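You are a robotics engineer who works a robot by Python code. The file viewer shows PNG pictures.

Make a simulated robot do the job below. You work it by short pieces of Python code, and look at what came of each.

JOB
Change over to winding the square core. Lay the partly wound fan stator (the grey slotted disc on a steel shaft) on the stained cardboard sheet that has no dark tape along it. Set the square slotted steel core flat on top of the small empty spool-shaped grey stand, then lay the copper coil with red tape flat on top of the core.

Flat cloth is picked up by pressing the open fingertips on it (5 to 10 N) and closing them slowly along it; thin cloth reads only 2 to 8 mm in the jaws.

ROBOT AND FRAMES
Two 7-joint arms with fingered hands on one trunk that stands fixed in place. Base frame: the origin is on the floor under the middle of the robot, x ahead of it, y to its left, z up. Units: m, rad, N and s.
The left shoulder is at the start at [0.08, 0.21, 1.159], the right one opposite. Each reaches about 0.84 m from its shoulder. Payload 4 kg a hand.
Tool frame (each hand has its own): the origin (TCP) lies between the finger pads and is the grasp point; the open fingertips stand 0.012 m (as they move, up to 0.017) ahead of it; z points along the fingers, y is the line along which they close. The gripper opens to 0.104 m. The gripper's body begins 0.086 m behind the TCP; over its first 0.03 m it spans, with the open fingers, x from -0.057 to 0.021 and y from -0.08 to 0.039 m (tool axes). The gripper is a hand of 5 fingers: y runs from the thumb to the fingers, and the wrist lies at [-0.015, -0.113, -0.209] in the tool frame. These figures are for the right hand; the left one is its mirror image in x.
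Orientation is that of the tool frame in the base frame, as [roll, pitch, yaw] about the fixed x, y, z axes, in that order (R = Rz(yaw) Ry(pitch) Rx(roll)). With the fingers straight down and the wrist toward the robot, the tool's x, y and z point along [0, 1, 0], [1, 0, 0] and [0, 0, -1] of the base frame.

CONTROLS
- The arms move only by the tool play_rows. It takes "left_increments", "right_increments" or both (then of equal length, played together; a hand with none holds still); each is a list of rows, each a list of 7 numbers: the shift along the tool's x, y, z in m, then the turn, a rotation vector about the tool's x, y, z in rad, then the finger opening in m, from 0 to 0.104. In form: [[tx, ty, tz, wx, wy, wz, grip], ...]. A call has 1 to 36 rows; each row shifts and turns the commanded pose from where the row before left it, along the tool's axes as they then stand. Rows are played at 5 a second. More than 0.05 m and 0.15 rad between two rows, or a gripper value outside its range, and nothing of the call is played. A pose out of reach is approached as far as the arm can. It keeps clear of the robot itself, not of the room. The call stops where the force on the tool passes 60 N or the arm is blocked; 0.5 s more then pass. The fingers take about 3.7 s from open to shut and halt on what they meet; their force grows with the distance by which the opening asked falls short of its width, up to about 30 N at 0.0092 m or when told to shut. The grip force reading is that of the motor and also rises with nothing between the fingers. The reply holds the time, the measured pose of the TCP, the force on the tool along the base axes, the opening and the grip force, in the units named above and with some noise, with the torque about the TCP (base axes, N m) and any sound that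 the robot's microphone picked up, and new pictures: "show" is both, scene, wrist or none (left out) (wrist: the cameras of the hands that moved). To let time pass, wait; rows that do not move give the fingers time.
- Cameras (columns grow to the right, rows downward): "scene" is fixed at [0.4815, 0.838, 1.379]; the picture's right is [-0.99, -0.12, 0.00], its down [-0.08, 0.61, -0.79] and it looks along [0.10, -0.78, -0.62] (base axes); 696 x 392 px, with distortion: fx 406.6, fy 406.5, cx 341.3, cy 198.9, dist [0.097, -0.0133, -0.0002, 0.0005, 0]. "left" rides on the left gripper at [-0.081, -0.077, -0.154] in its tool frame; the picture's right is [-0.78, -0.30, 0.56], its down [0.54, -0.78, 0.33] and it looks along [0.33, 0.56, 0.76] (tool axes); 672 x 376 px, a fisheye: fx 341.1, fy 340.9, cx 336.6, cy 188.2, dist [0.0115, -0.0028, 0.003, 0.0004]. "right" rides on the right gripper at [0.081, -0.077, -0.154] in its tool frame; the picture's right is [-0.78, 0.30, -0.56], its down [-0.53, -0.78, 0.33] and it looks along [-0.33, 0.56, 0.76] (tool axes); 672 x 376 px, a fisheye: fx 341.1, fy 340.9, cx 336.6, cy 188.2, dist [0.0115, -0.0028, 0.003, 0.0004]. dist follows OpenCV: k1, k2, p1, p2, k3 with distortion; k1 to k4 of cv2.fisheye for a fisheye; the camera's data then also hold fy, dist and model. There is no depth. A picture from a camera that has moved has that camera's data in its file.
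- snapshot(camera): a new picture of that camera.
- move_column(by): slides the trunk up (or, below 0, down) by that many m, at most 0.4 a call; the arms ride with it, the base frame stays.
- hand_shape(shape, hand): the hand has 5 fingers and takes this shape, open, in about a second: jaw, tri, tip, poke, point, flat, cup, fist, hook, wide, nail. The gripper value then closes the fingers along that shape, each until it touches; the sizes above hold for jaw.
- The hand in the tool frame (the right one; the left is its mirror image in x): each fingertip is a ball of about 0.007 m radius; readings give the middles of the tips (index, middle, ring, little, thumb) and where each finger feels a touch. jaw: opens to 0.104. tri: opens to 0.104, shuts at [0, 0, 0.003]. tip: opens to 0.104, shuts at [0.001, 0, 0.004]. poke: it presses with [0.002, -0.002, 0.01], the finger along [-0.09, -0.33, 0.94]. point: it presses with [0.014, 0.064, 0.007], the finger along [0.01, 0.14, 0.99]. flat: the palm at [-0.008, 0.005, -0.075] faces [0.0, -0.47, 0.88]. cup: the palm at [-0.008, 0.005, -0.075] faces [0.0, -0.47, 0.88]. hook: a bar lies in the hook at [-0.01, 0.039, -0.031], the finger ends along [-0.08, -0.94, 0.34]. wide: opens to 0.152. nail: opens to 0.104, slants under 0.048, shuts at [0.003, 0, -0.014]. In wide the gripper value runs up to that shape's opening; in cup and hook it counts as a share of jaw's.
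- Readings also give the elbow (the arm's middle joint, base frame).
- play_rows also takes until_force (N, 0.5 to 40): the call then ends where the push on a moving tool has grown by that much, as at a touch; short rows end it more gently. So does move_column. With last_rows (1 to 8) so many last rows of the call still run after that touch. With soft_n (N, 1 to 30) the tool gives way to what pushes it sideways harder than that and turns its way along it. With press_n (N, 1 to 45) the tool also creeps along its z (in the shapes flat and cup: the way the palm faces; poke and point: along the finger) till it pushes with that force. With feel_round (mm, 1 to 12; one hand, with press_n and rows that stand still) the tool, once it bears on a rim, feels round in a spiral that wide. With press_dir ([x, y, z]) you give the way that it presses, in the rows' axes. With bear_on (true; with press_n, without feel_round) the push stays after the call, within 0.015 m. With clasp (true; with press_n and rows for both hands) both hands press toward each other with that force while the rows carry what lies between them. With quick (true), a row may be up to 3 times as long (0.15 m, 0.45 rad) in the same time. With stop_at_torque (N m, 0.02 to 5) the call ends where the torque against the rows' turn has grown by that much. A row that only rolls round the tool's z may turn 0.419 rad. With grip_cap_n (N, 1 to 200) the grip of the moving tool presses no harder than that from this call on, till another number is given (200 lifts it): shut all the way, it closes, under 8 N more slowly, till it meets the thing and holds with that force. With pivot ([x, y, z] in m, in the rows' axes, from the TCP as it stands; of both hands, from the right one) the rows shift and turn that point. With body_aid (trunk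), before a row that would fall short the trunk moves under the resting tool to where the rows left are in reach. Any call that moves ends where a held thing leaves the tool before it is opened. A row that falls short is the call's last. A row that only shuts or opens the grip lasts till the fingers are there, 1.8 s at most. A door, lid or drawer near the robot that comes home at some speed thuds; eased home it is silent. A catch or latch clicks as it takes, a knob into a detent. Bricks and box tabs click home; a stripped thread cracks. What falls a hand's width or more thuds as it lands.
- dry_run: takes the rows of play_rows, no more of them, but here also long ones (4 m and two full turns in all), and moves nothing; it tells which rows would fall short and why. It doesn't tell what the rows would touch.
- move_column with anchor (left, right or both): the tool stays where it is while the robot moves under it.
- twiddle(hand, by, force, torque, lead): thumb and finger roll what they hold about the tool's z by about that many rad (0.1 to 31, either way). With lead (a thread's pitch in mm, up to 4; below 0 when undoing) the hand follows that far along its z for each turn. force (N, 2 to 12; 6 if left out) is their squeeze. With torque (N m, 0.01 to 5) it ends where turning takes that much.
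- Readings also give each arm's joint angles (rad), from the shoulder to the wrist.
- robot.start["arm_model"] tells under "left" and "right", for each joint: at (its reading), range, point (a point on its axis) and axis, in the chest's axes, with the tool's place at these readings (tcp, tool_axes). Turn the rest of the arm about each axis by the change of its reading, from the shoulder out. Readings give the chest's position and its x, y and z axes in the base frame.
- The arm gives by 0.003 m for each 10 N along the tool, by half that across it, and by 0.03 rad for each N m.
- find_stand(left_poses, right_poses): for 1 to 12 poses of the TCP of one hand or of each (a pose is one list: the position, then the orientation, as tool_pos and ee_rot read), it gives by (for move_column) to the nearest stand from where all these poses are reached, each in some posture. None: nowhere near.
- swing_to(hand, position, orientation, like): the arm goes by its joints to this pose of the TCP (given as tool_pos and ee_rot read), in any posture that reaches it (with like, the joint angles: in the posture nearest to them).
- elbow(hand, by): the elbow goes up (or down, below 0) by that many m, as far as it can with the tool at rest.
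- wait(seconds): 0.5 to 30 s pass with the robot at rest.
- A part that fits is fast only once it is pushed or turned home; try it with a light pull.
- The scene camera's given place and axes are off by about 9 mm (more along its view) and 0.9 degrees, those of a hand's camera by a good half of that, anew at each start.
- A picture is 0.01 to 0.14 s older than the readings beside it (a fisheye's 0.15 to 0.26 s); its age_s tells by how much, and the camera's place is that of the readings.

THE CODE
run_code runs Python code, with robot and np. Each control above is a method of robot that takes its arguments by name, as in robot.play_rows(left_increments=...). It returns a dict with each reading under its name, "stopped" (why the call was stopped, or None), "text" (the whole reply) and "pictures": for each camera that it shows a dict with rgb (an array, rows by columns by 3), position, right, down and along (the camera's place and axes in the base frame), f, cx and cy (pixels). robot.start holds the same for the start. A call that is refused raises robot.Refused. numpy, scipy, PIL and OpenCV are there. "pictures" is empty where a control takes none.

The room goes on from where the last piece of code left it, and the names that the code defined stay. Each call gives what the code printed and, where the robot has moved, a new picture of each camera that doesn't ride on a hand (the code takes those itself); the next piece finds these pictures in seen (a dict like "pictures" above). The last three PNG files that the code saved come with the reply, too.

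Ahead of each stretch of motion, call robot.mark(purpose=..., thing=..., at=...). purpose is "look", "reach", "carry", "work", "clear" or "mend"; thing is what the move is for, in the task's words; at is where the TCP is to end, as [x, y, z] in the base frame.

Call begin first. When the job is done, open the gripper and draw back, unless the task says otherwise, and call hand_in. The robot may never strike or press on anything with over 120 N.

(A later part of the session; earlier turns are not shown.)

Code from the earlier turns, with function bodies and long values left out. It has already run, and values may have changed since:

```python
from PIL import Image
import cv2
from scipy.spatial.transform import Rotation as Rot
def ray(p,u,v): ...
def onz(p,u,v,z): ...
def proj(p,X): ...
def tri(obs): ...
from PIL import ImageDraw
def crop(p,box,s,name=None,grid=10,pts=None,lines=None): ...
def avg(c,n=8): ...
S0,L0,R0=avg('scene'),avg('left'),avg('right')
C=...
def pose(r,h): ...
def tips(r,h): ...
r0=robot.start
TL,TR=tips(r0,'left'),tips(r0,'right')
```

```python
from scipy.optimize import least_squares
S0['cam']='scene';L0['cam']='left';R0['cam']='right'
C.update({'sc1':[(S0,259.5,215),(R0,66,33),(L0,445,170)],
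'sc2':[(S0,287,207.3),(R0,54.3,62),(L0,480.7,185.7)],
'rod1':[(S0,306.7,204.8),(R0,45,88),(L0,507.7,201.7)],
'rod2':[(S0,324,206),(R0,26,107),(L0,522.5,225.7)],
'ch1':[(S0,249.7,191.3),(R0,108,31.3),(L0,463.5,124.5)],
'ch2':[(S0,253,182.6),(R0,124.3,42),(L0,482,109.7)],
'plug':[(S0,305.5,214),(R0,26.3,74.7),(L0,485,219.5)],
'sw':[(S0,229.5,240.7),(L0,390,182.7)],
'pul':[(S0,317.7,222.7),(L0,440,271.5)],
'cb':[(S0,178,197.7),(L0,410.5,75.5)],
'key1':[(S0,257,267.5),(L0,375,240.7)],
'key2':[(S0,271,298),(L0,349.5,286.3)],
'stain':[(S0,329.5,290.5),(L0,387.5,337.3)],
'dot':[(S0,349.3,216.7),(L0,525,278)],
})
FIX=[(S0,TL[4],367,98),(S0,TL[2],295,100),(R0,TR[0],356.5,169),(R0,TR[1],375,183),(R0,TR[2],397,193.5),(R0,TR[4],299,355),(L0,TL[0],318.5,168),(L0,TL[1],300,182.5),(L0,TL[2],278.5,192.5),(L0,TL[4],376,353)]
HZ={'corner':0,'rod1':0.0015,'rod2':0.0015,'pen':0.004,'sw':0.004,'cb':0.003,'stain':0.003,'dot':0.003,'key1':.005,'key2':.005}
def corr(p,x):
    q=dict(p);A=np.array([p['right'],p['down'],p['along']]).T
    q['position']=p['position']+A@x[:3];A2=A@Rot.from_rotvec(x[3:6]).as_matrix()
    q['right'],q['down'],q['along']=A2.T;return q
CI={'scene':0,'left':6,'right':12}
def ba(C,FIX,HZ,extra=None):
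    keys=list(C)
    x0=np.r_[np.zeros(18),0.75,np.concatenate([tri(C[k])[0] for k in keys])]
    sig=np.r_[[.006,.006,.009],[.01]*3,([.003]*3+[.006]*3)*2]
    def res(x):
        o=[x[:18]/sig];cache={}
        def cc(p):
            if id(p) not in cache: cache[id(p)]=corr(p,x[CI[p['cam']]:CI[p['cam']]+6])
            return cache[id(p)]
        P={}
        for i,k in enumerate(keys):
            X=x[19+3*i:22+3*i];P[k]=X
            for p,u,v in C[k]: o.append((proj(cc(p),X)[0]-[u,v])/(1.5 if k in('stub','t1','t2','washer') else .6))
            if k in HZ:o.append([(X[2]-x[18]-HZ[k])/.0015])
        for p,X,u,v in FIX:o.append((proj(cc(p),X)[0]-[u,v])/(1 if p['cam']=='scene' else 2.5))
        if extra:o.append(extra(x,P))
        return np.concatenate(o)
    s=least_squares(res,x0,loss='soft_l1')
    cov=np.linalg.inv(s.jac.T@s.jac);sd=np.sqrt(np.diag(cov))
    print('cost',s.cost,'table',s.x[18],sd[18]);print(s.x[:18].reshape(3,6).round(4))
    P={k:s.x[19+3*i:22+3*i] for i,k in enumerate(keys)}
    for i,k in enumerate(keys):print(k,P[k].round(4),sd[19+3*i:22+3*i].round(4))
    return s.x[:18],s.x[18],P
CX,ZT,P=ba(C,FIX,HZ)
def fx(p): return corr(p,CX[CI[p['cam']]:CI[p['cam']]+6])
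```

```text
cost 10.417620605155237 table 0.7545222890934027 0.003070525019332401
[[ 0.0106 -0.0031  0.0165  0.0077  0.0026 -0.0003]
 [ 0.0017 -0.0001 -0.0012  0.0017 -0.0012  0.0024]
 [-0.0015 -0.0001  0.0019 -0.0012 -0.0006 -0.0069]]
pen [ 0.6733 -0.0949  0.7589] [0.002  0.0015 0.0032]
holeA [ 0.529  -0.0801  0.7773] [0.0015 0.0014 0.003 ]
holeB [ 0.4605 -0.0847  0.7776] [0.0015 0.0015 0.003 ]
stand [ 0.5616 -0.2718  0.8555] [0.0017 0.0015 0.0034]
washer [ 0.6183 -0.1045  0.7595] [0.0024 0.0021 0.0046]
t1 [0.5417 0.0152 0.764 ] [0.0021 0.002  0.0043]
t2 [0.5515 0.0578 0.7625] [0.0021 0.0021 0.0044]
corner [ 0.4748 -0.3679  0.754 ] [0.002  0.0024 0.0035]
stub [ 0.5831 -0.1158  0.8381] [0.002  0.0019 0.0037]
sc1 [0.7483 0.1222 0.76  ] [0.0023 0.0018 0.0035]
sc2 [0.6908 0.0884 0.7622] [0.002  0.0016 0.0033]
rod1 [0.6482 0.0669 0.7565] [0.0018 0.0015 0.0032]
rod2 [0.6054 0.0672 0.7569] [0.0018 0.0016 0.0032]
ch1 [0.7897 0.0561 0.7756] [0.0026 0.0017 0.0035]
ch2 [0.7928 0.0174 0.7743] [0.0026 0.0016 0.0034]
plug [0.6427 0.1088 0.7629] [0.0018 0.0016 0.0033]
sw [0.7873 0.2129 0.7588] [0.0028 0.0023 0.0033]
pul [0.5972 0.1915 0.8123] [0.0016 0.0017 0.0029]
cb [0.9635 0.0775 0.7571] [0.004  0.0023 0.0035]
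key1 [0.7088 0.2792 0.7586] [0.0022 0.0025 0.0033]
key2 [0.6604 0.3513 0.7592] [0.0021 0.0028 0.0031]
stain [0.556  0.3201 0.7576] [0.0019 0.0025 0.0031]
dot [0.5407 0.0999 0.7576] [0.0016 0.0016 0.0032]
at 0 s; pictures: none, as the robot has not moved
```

```python
S,L,Rr=fx(S0),fx(L0),fx(R0)
def cv(pts,x0,y0,s): return np.array(pts,float)/s-.5+[x0,y0]
def circ(c,n,r,N=180):
    n=np.array(n,float);n/=np.linalg.norm(n);a=np.cross(n,[0,1,0.01]);a/=np.linalg.norm(a);b=np.cross(n,a)
    t=np.linspace(0,2*np.pi,N)[:,None];return np.array(c)+r*(np.cos(t)*a+np.sin(t)*b)
def dpoly(q,pts):
    a=q[:-1];d=q[1:]-a;out=[]
    for p in pts:
        t=np.clip(((p-a)*d).sum(1)/np.maximum((d*d).sum(1),1e-12),0,1);e=p-(a+t[:,None]*d);n=np.hypot(*e.T);i=n.argmin()
        out.append(n[i]*np.sign(d[i,0]*e[i,1]-d[i,1]*e[i,0]))
    return np.array(out)
E=[(S,1,cv([(495,265),(515,290),(440,390),(400,475),(330,545),(275,610)],300,90,8)),
(S,-1,cv([(550,335),(540,370),(500,430),(450,500),(380,575),(300,648)],300,90,8)),
(Rr,1,cv([(250,185),(245,215),(275,280),(310,320),(360,360),(415,400),(480,440),(540,470),(600,488),(660,490),(700,475),(713,445),(700,400),(300,162)],0,110,5)),
(Rr,-1,cv([(217,265),(225,310),(255,360),(290,400),(390,470),(510,530),(570,548),(640,545),(680,520)],0,110,5)),
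(L,1,cv([(900,418),(830,450),(750,480),(680,500),(610,508),(540,500),(490,460)],520,100,6)),
(L,-1,cv([(850,530),(780,555),(710,578),(640,585),(570,575)],520,100,6))]
def nv(az,el):return np.array([np.cos(az)*np.cos(el),np.sin(az)*np.cos(el),np.sin(el)])
def res(x):
    n=nv(x[3],x[4]);return np.concatenate([dpoly(proj(p,circ(x[:3]+s*n*x[6]/2,n,x[5])),pts) for p,s,pts in E])
s=least_squares(res,[.565,-.115,.815,0,.6,.065,.02],loss='soft_l1');xs=s.x;print(xs.round(4),np.abs(s.fun).mean())
cS=xs[:3];nS=nv(xs[3],xs[4]);print(nS)
ST=[circ(cS+k*nS*xs[6]/2,nS,xs[5]) for k in(1,-1)]
print('low',ST[1][ST[1][:,2].argmin()],'high',ST[0][ST[0][:,2].argmax()])
ST+=[circ(cS+k*nS,nS,.008) for k in(.035,-.04,-.06,-.08,-.09)]
crop(S,(300,90,410,220),8,'a.png',lines=ST)
crop(Rr,(0,110,170,300),6,'b.png',lines=ST)
crop(L,(570,100,672,270),7,'c.png',lines=ST)
```

```text
[ 0.565  -0.1155  0.8208 -0.0267  0.6361  0.0685  0.0169] 0.5022792327865441
[ 0.80415037 -0.02147156  0.59403801]
low [ 0.5989097  -0.1159426   0.76068395] high [ 0.53114066 -0.11380114  0.88092211]
at 0 s; pictures: a.png, b.png, c.png
```

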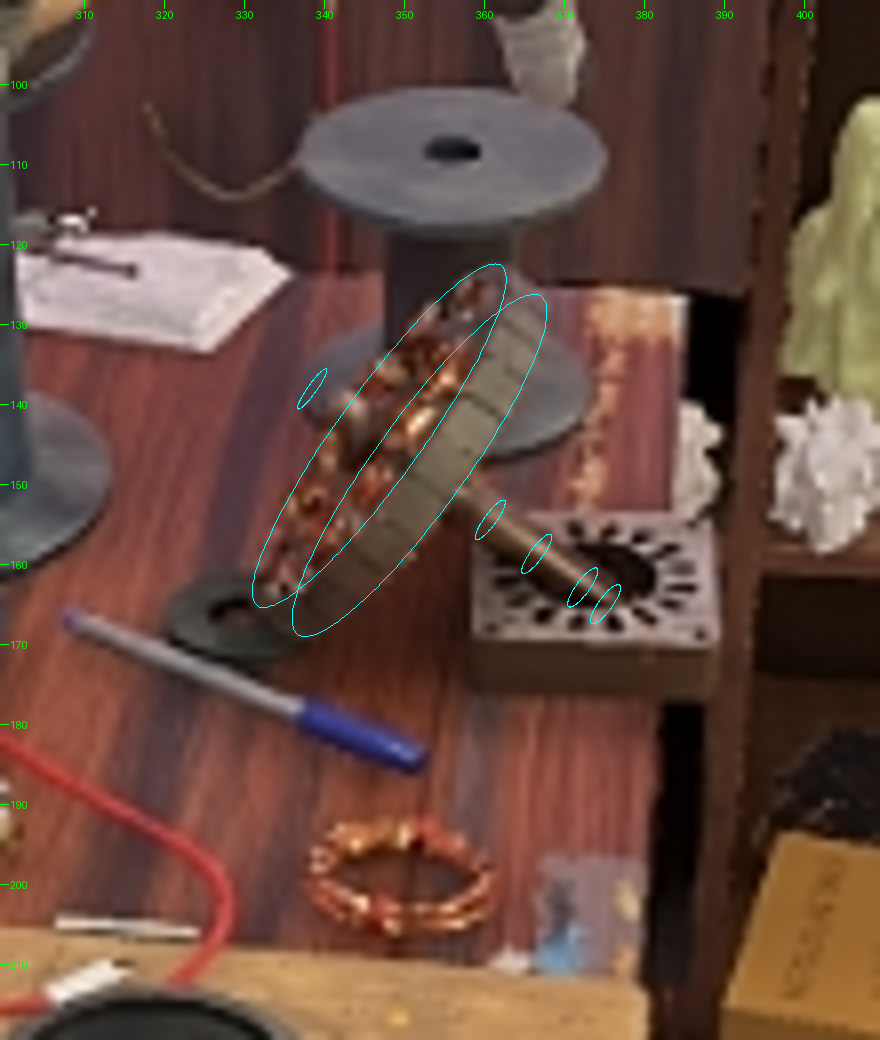

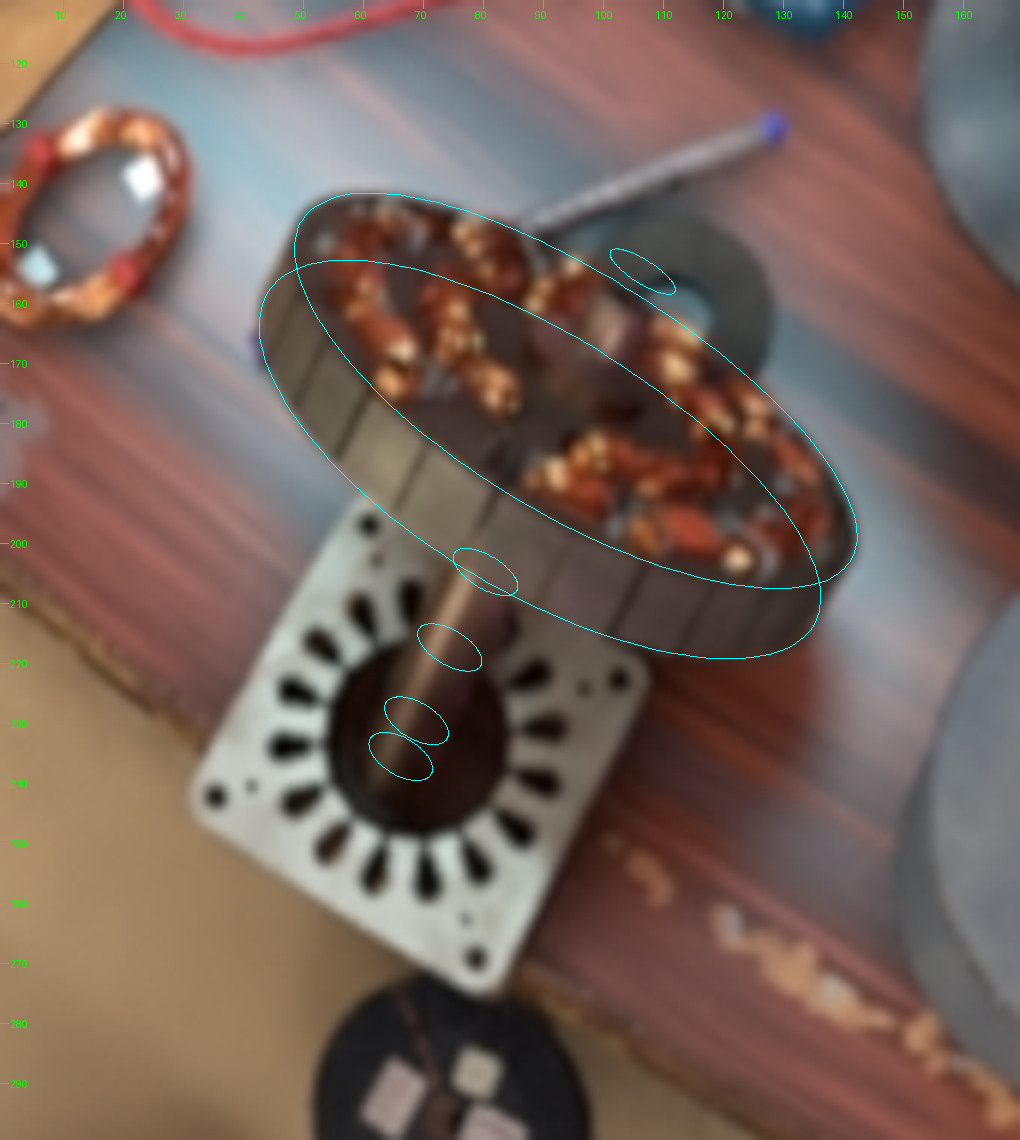

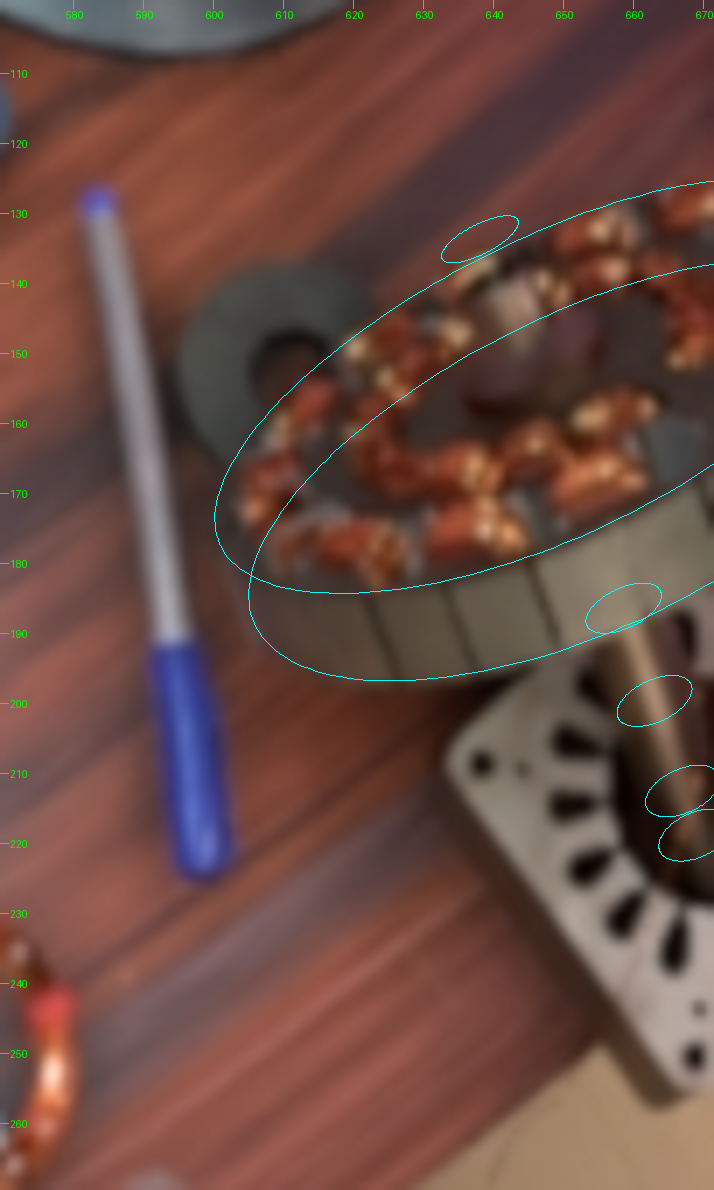

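```python
def ortho(p,z,xr,yr,res,name,step=.05,lines=None):
    xs_=np.arange(xr[1],xr[0],-res);ys_=np.arange(yr[1],yr[0],-res)
    X,Y=np.meshgrid(xs_,ys_,indexing='ij');uv=proj(p,np.c_[X.ravel(),Y.ravel(),np.full(X.size,z)]).reshape(*X.shape,2).astype(np.float32)
    im=Image.fromarray(cv2.remap(p['rgb'],uv[...,0],uv[...,1],cv2.INTER_CUBIC));d=ImageDraw.Draw(im)
    gx=np.arange(np.ceil(xr[0]/step)*step,xr[1],step);gy=np.arange(np.ceil(yr[0]/step)*step,yr[1],step)
    for x in gx:
        d.text((2,(xr[1]-x)/res-5),'%.3f'%x,fill=(0,255,0))
        for y in gy:
            a,b=(yr[1]-y)/res,(xr[1]-x)/res;d.line([(a-3,b),(a+3,b)],fill=(0,255,0));d.line([(a,b-3),(a,b+3)],fill=(0,255,0))
    for y in gy:d.text(((yr[1]-y)/res-12,2),'%.3f'%y,fill=(0,255,0))
    for l in lines or []:d.line([((yr[1]-q[1])/res,(xr[1]-q[0])/res) for q in l],fill=(0,255,255))
    im.save(name)
ortho(S,.7575,(.40,1.0),(-.05,.6),.0006,'a.png')
ortho(Rr,.7775,(.43,.57),(-.19,-.05),.00015,'b.png',.02)
ortho(L,.763,(.49,.61),(-.03,.10),.00015,'c.png',.02)
```

```text
at 0 s; pictures: a.png, b.png, c.png
```

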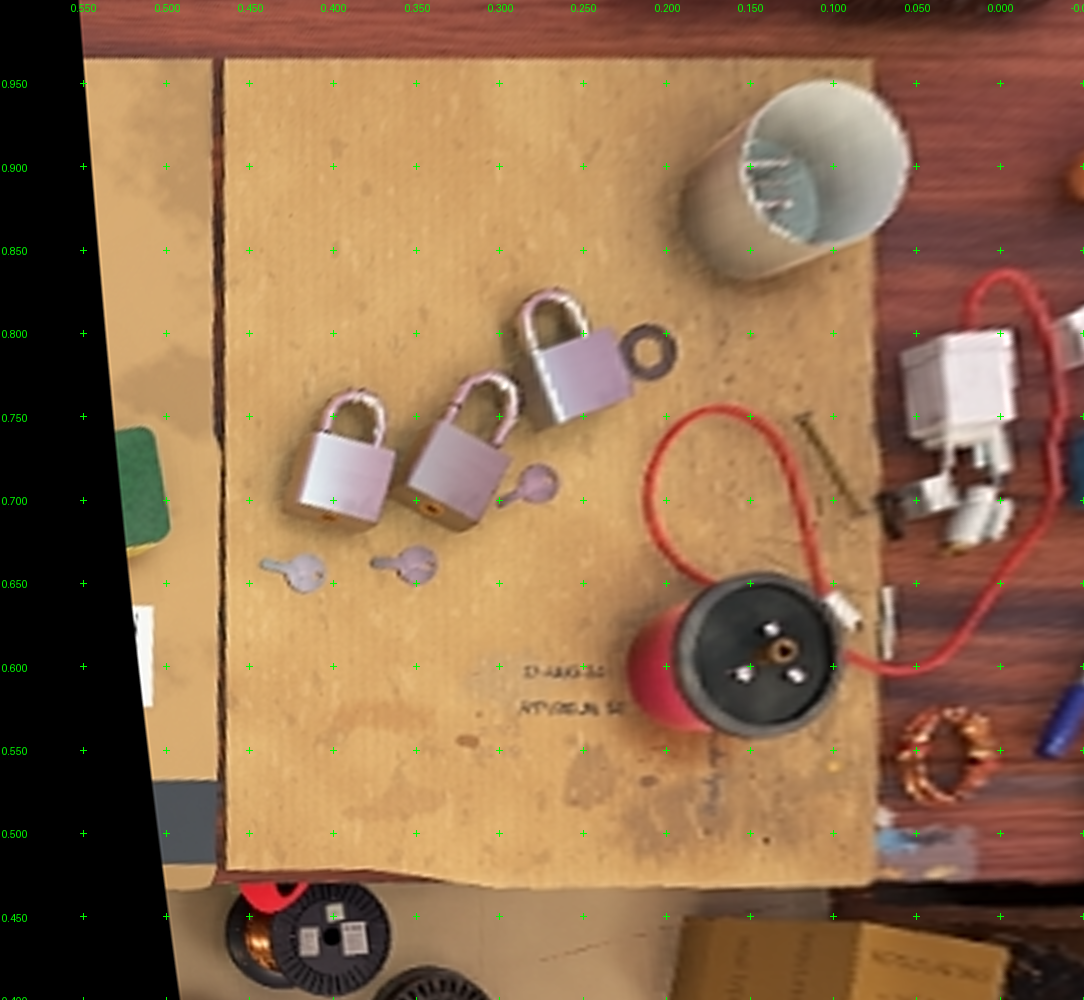

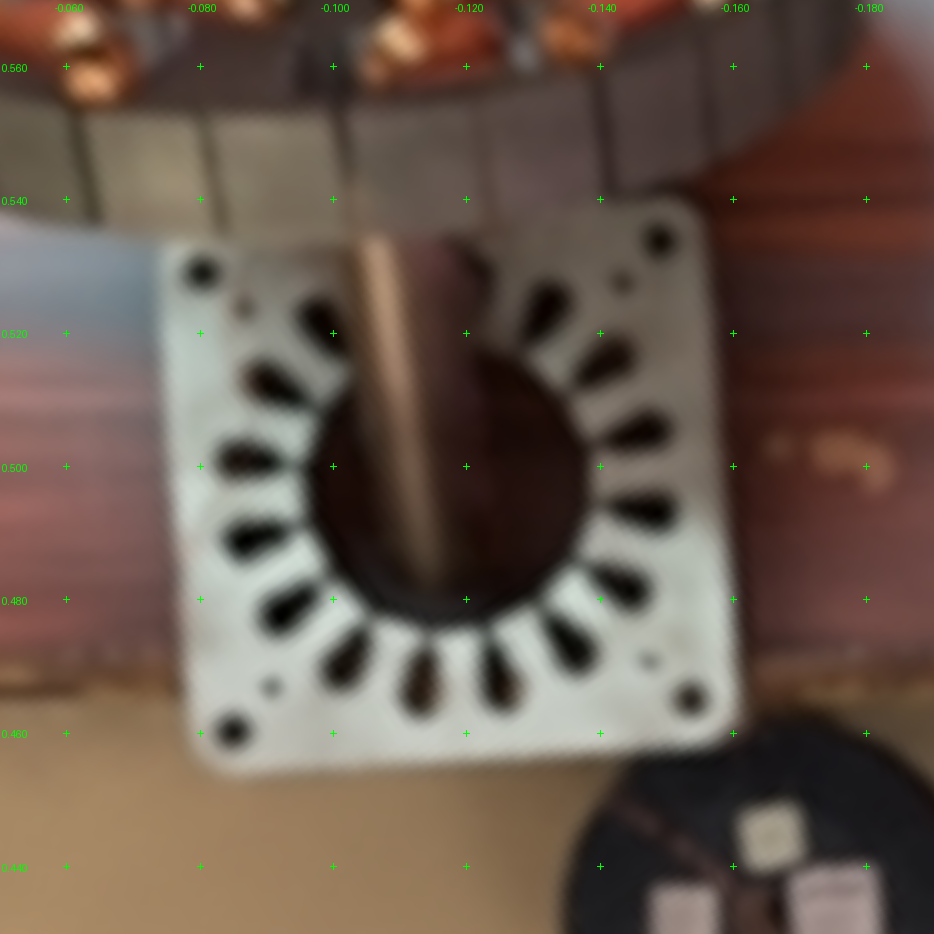

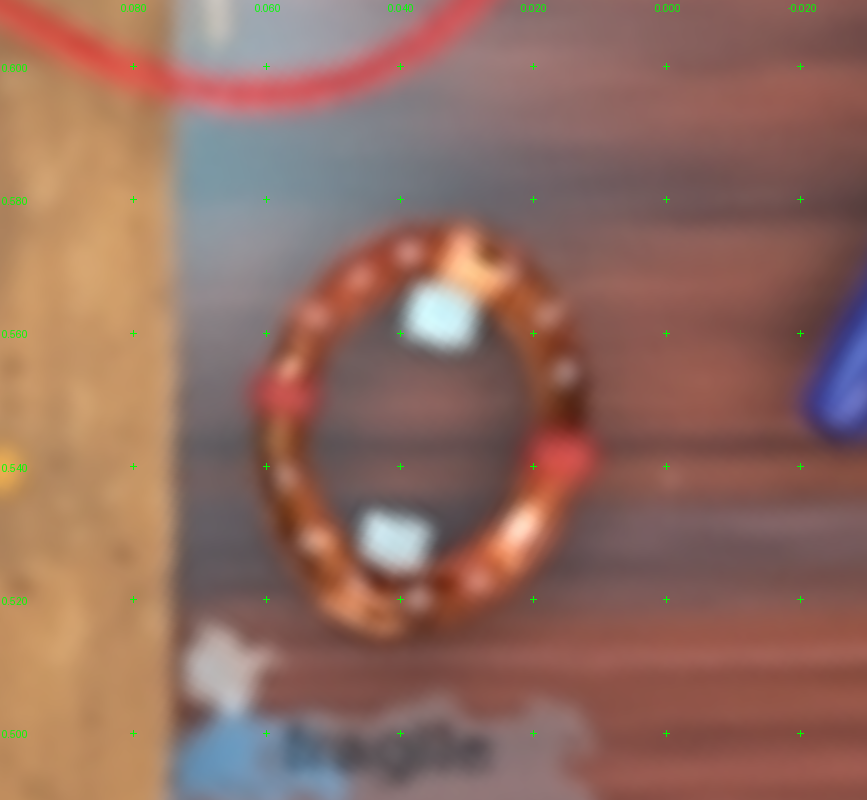

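```python
crop(L,(175,295,275,376),10,'a.png')
ortho(Rr,.8555,(.48,.64),(-.35,-.19),.0002,'b.png',.02)
crop(R0,(0,120,50,175),14,'c.png')
from scipy.spatial.transform import Slerp
def eul(R):return Rot.from_matrix(R).as_euler('xyz')
def Rz(a):return Rot.from_euler('z',a).as_matrix()
def Ry(a):return Rot.from_euler('y',a).as_matrix()
RD=np.array([[0,1,0],[1,0,0],[0,0,-1.]]).T
def rows_from(p,R,poses):
    out=[]
    for q,Q,g in poses:
        out.append([*map(float,R.T@(q-p)),*map(float,Rot.from_matrix(R.T@Q).as_rotvec()),float(g)]);p,R=q,Q
    return out
def bez(ctrl,R0_,R1,g0,g1,n,ease=True,rfrac=1.,gfrac=1.):
    ctrl=np.array(ctrl,float);ts=np.linspace(0,1,300);Q=ctrl[:,None,:].repeat(300,1)
    while len(Q)>1:Q=Q[:-1]*(1-ts)[None,:,None]+Q[1:]*ts[None,:,None]
    Q=Q[0];s=np.r_[0,np.cumsum(np.linalg.norm(np.diff(Q,axis=0),axis=1)+1e-12)];s/=s[-1]
    sl=Slerp([0,1],Rot.from_matrix([R0_,R1]));out=[]
    for i in range(1,n+1):
        t=i/n;u=(.3*t+.7*t*t*(3-2*t)) if ease else t
        out.append((np.array([np.interp(u,s,Q[:,k]) for k in range(3)]),sl(min(1,u/rfrac)).as_matrix(),g0+(g1-g0)*min(1,u/gfrac)))
    return out
RG=Rz(xs[3])@Ry(-xs[4])@RD;print(RG.round(3))
pG=cS-0.032*RG[:,2]-0.008*RG[:,0]
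pPre=pG-0.075*RG[:,2];print(pG,pPre)
p,R=pose(r0,'left')
path=bez([p,[.50,0.0,1.03],pPre-0.06*RG[:,2],pPre],R,RG,.104,.07,14)+[(pG,RG,.07),(pG+[.02,0,.11],RG,.07),(pG+[.01,.46,.11],RG,.07),(pG+[.01,.46,0],RG,.07)]
print(robot.dry_run(left_increments=rows_from(p,R,path))['text'])
```

```text
[[ 0.027  0.804  0.594]
 [ 1.    -0.021 -0.016]
 [ 0.     0.594 -0.804]]
[ 0.54579229 -0.12296253  0.84654618] [ 0.50125531 -0.12177336  0.90687896]
every row is in reach
left fingertips at the last pose, as now bent (base frame): [[0.604, 0.332, 0.881], [0.606, 0.349, 0.88], [0.605, 0.366, 0.884], [0.591, 0.381, 0.898], [0.51, 0.341, 0.812]]
at 0 s; pictures: scene, a.png, b.png, c.png
```

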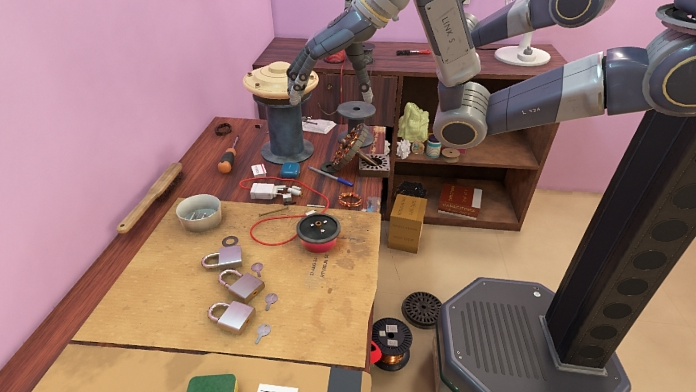

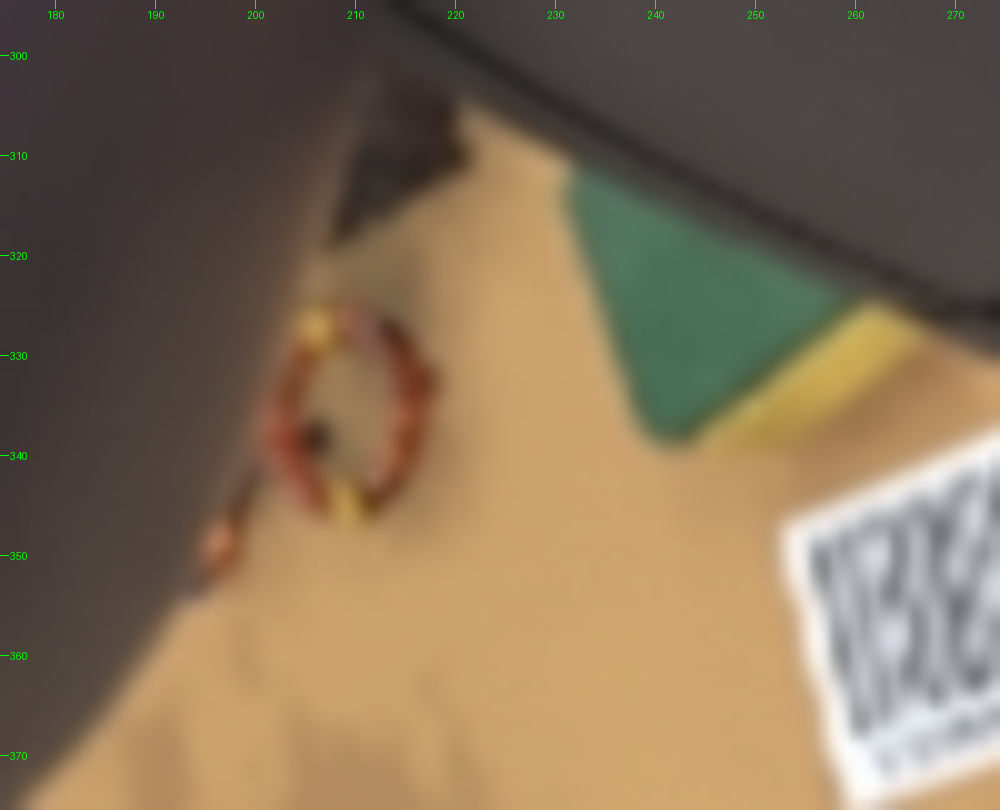

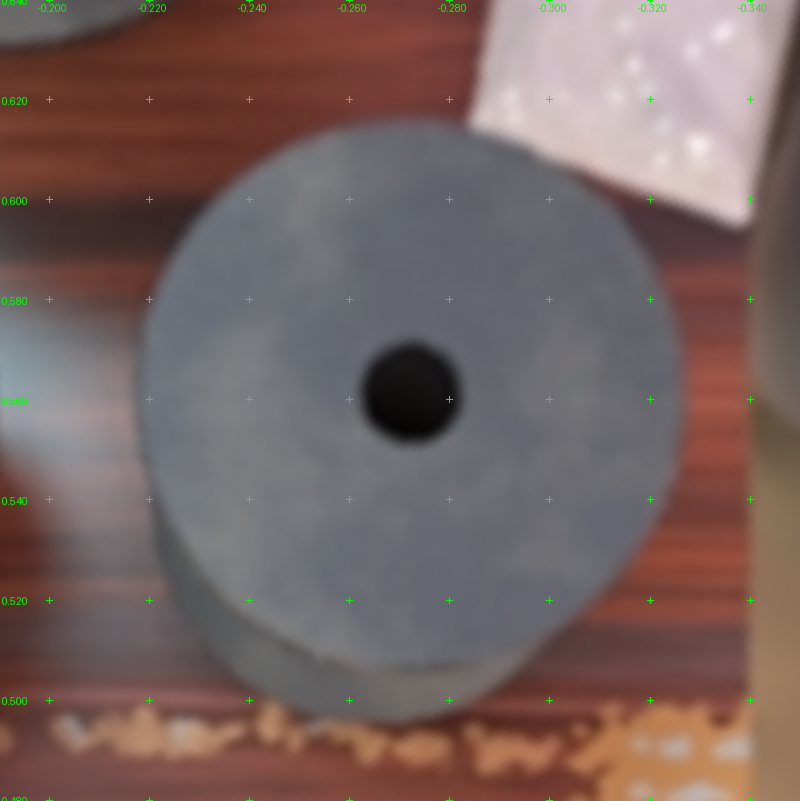

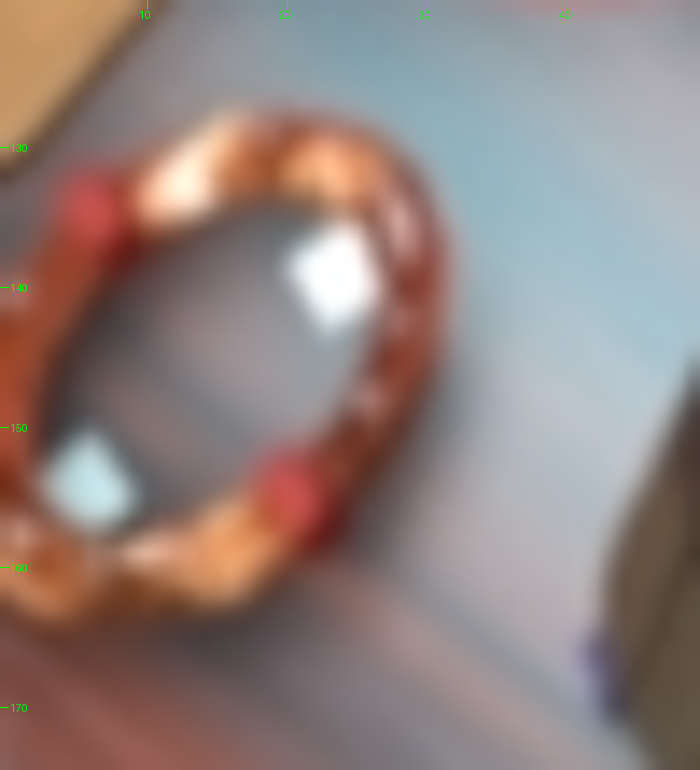

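```python
CMD={h:pose(r0,h) for h in('left','right')}
def show(r,h):
    print('t',r['time_s'],'stopped',r['stopped'])
    for k in r:
        if k.startswith(h):print(' ',k,r[k])
    for l in r['text'].split('\n'):
        if not l.startswith(('left_','right_','chest','trunk','time_s')):print(' >',l)
def play(h,path,**kw):
    r=robot.play_rows(**{h+'_increments':rows_from(*CMD[h],path)},**kw)
    CMD[h]=(path[-1][0],path[-1][1]) if not r['stopped'] else pose(r,h)
    show(r,h);print('  cmd',CMD[h][0].round(4),eul(CMD[h][1]).round(3));return r
def look(c,n=6):
    p=avg(c,n);p['cam']=c;return p
pG=cS-0.030*RG[:,2]-0.003*RG[:,0]
pPre=pG-0.075*RG[:,2]
p,R=CMD['left']
robot.mark(purpose='reach',thing='partly wound fan stator',at=pG.tolist())
path=bez([p,[.51,0.02,1.05],pPre-0.07*RG[:,2],pPre],R,RG,.104,.066,15,rfrac=.9)
r=play('left',path)
L1=look('left');S1=look('scene')
crop(fx(L1),(0,0,672,376),2,'a.png',grid=50,lines=ST)
```

```text
t 4.0 stopped None
  left_tool_pos [0.5029, -0.1149, 0.905]
  left_ee_rot [2.504, 0.001, 1.544]
  left_force [0.5, -0.7, 0.2]
  left_wrist_torque [0.0, -0.01, 0.0]
  left_finger_gap 0.0674
  left_gripper_force 0.0
  left_shape jaw
  left_fingertips [[-0.006, 0.0404, 0.0041], [0.011, 0.0402, 0.0036], [0.0266, 0.0406, 0.0], [0.0429, 0.0431, -0.0128], [0.0002, -0.0391, 0.0034]]
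  left_joint angles [-0.981, 0.393, 0.005, 1.571, -1.026, -1.148, 0.967]
  left_elbow [0.1315, 0.132, 0.8732]
  left joints allow a turn about the tool's z of [4.538, -2.269]
 > left joints allow a turn about the tool's z of: [4.538, -2.269]
  cmd [ 0.5026 -0.1168  0.9053] [2.506 0.    1.544]
at 4 s; pictures: scene, a.png
```

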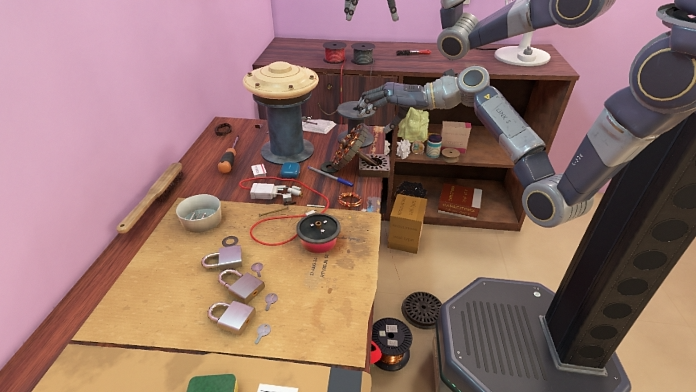

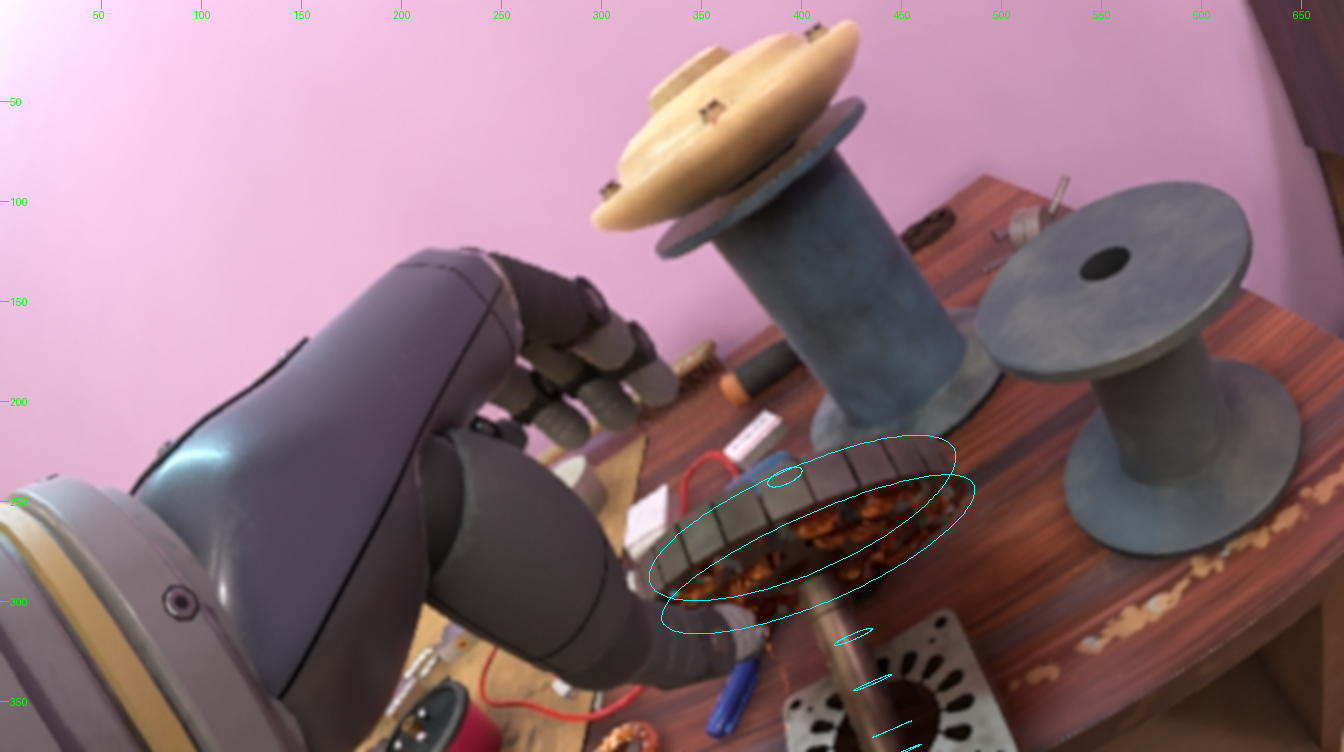

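```python
crop(L1,(320,200,540,376),6,'a.png')
def face(p,s,res=.0002):
    a=np.arange(-.075,.075,res);A,B=np.meshgrid(a,a)
    X=cS+s*nS+A[...,None]*RG[:,0]+B[...,None]*RG[:,2]
    uv=proj(p,X.reshape(-1,3)).reshape(*A.shape,2).astype(np.float32)
    im=Image.fromarray(cv2.remap(p['rgb'],uv[...,0],uv[...,1],cv2.INTER_CUBIC));d=ImageDraw.Draw(im)
    for t in r['left_fingertips']:
        x=(t[0]-.003+.075)/res;y=(t[2]-.03+.075)/res;d.ellipse([x-35,y-35,x+35,y+35],outline=(0,255,0))
    return np.array(im)
Image.fromarray(np.hstack([face(Rr,.012),face(fx(L1),-.012)])).save('b.png')
crop(L1,(480,80,660,290),5,'c.png',pts=[P['stand']])
```

```text
at 4 s; pictures: a.png, b.png, c.png
```

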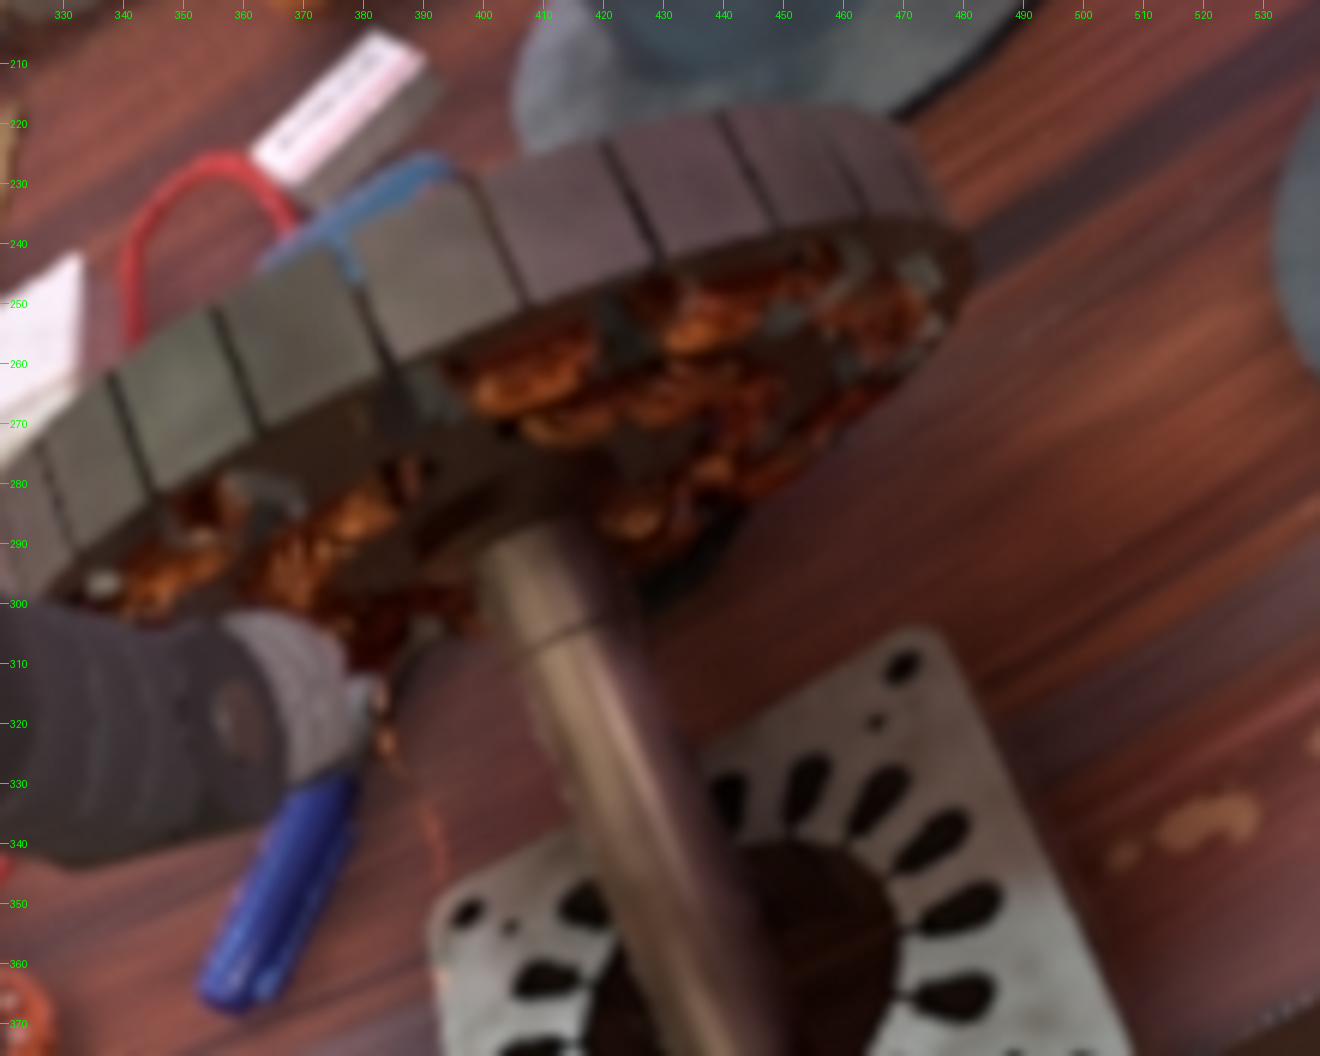

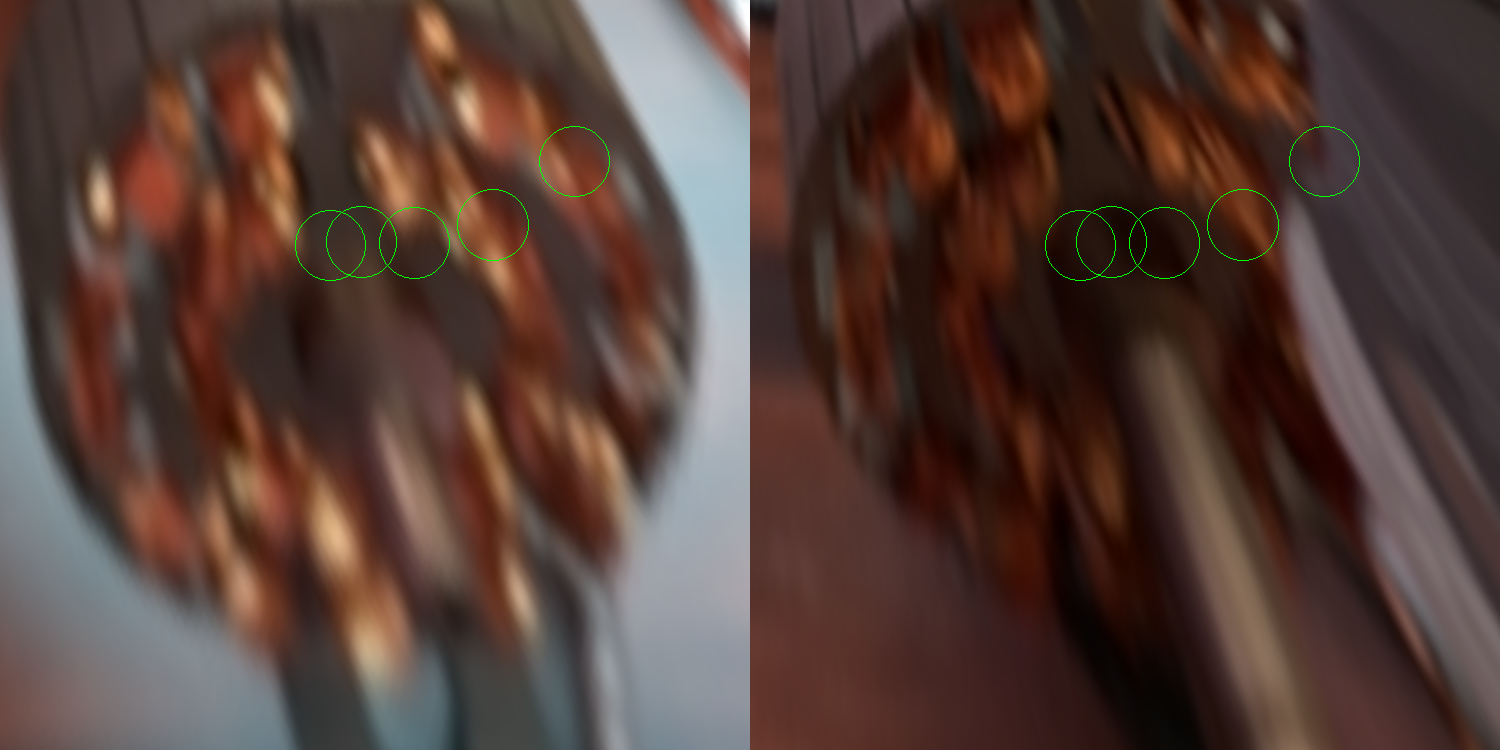

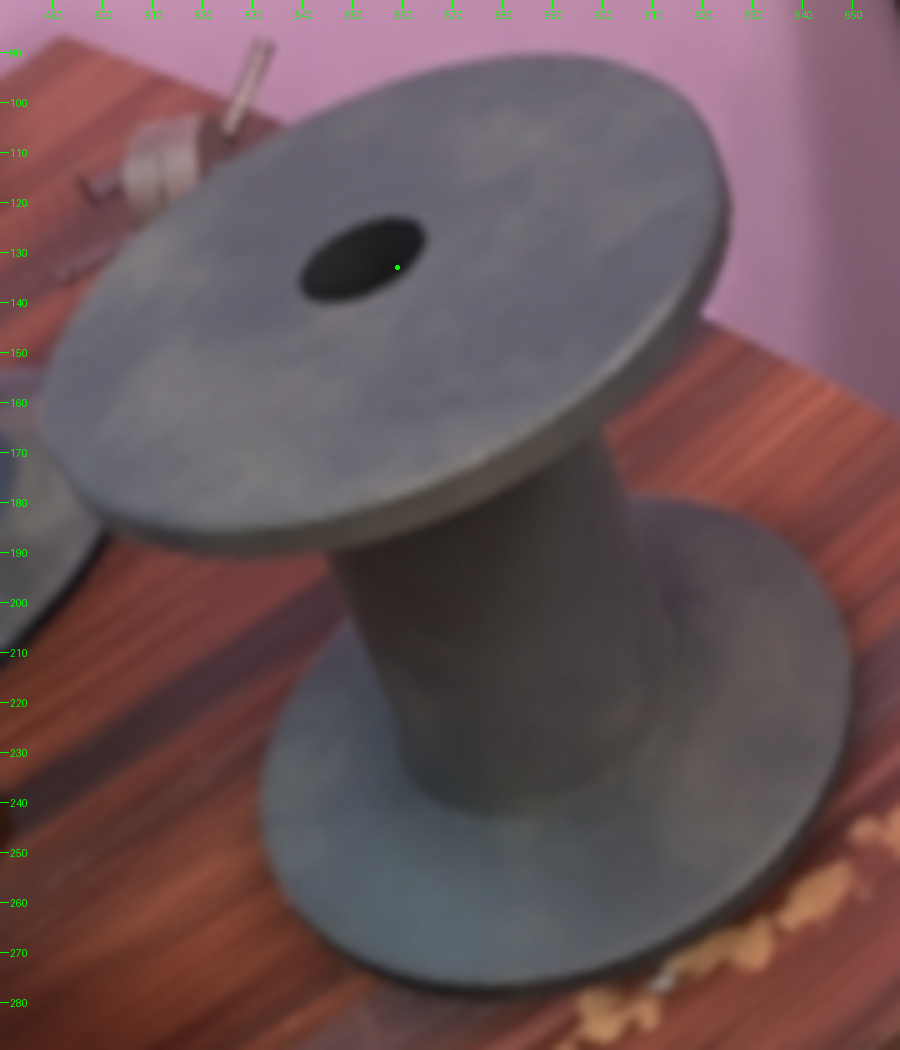

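```python
C['holeA'].append((L1,397.3,351.7));C['holeD']=[(L1,469.8,310.7),(R0,102.7,222.7)]
C['stand'].append((L1,552,131.3));C['ch2'].append((L1,332.5,241.5));C['far']=[(L1,492,86.7),(S0,215,116.3)];HZ['far']=0
CX,ZT,P=ba(C,FIX,HZ)
S,L,Rr=fx(S0),fx(L0),fx(R0);LL=fx(L1)
E=[(q,e[1],e[2]) for q,e in zip([S,S,Rr,Rr,L,L],E)]
E+=[(LL,1,cv([(35,445),(110,372),(215,305),(335,240),(470,183),(605,140),(725,113),(810,105),(870,112)],320,200,6)),
(LL,-1,cv([(80,555),(155,495),(260,430),(390,362),(530,303),(660,260),(778,230),(868,217),(930,218),(970,240),(965,295)],320,200,6))]
s=least_squares(res,xs,loss='soft_l1');xs=s.x;print(xs.round(4),np.abs(s.fun).mean())
cS=xs[:3];nS=nv(xs[3],xs[4]);print(nS)
def stator(c,n):return [circ(c+k*n*xs[6]/2,n,xs[5]) for k in(1,-1)]+[circ(c+k*n,n,.008) for k in(.022,-.04,-.06,-.08,-.1)]+[circ(c+k*n,n,.017) for k in(.0085,-.0085)]
ST=stator(cS,nS)
crop(LL,(320,200,540,376),6,'a.png',lines=ST)
```

```text
cost 16.295743825858914 table 0.7601246887772445 0.0016457567498887598
[[ 0.0069 -0.0041  0.0279  0.0109  0.0074  0.0026]
 [ 0.0021  0.0001 -0.0007  0.0039  0.0001  0.0058]
 [-0.0012 -0.0009  0.0012 -0.0028 -0.006  -0.0041]]
pen [ 0.6701 -0.0934  0.7644] [0.0015 0.0014 0.0018]
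holeA [ 0.5275 -0.078   0.782 ] [0.0013 0.0011 0.0012]
holeB [ 0.4598 -0.0827  0.7822] [0.0014 0.0013 0.0018]
stand [ 0.5596 -0.2688  0.8595] [0.0014 0.0009 0.0011]
washer [ 0.6158 -0.1027  0.7648] [0.0022 0.002  0.0038]
t1 [0.5405 0.0161 0.7696] [0.0019 0.0019 0.0034]
t2 [0.5502 0.0583 0.7684] [0.002  0.002  0.0035]
corner [ 0.4731 -0.3634  0.7596] [0.0018 0.0017 0.0021]
stub [ 0.5813 -0.1141  0.8418] [0.0018 0.0018 0.003 ]
sc1 [0.7446 0.1211 0.7664] [0.0016 0.0016 0.0021]
sc2 [0.6878 0.088  0.7684] [0.0015 0.0015 0.0021]
rod1 [0.6458 0.0669 0.7624] [0.0014 0.0014 0.0018]
rod2 [0.6037 0.0672 0.7627] [0.0015 0.0015 0.0019]
ch1 [0.7852 0.0555 0.7816] [0.0018 0.0016 0.0022]
ch2 [0.7876 0.0179 0.7809] [0.0017 0.0016 0.0018]
plug [0.6405 0.1082 0.7691] [0.0014 0.0015 0.002 ]
sw [0.7837 0.2102 0.7644] [0.002 0.002 0.002]
pul [0.5963 0.1899 0.8168] [0.0014 0.0014 0.0021]
cb [0.9565 0.0757 0.763 ] [0.0026 0.0022 0.0021]
key1 [0.7066 0.2759 0.7642] [0.0017 0.002  0.0021]
key2 [0.6593 0.3473 0.7649] [0.0017 0.0022 0.0019]
stain [0.5562 0.317  0.7632] [0.0017 0.0019 0.0019]
dot [0.5401 0.0997 0.7632] [0.0015 0.0014 0.0019]
holeD [ 0.5324 -0.1462  0.7816] [0.0016 0.001  0.0018]
far [ 1.0258 -0.3596  0.7594] [0.0039 0.0026 0.0019]
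[ 0.5634 -0.1135  0.8252 -0.032   0.6337  0.0681  0.0158] 0.516123322706292
[ 0.80543036 -0.02581027  0.59212817]
at 4 s; pictures: a.png
```

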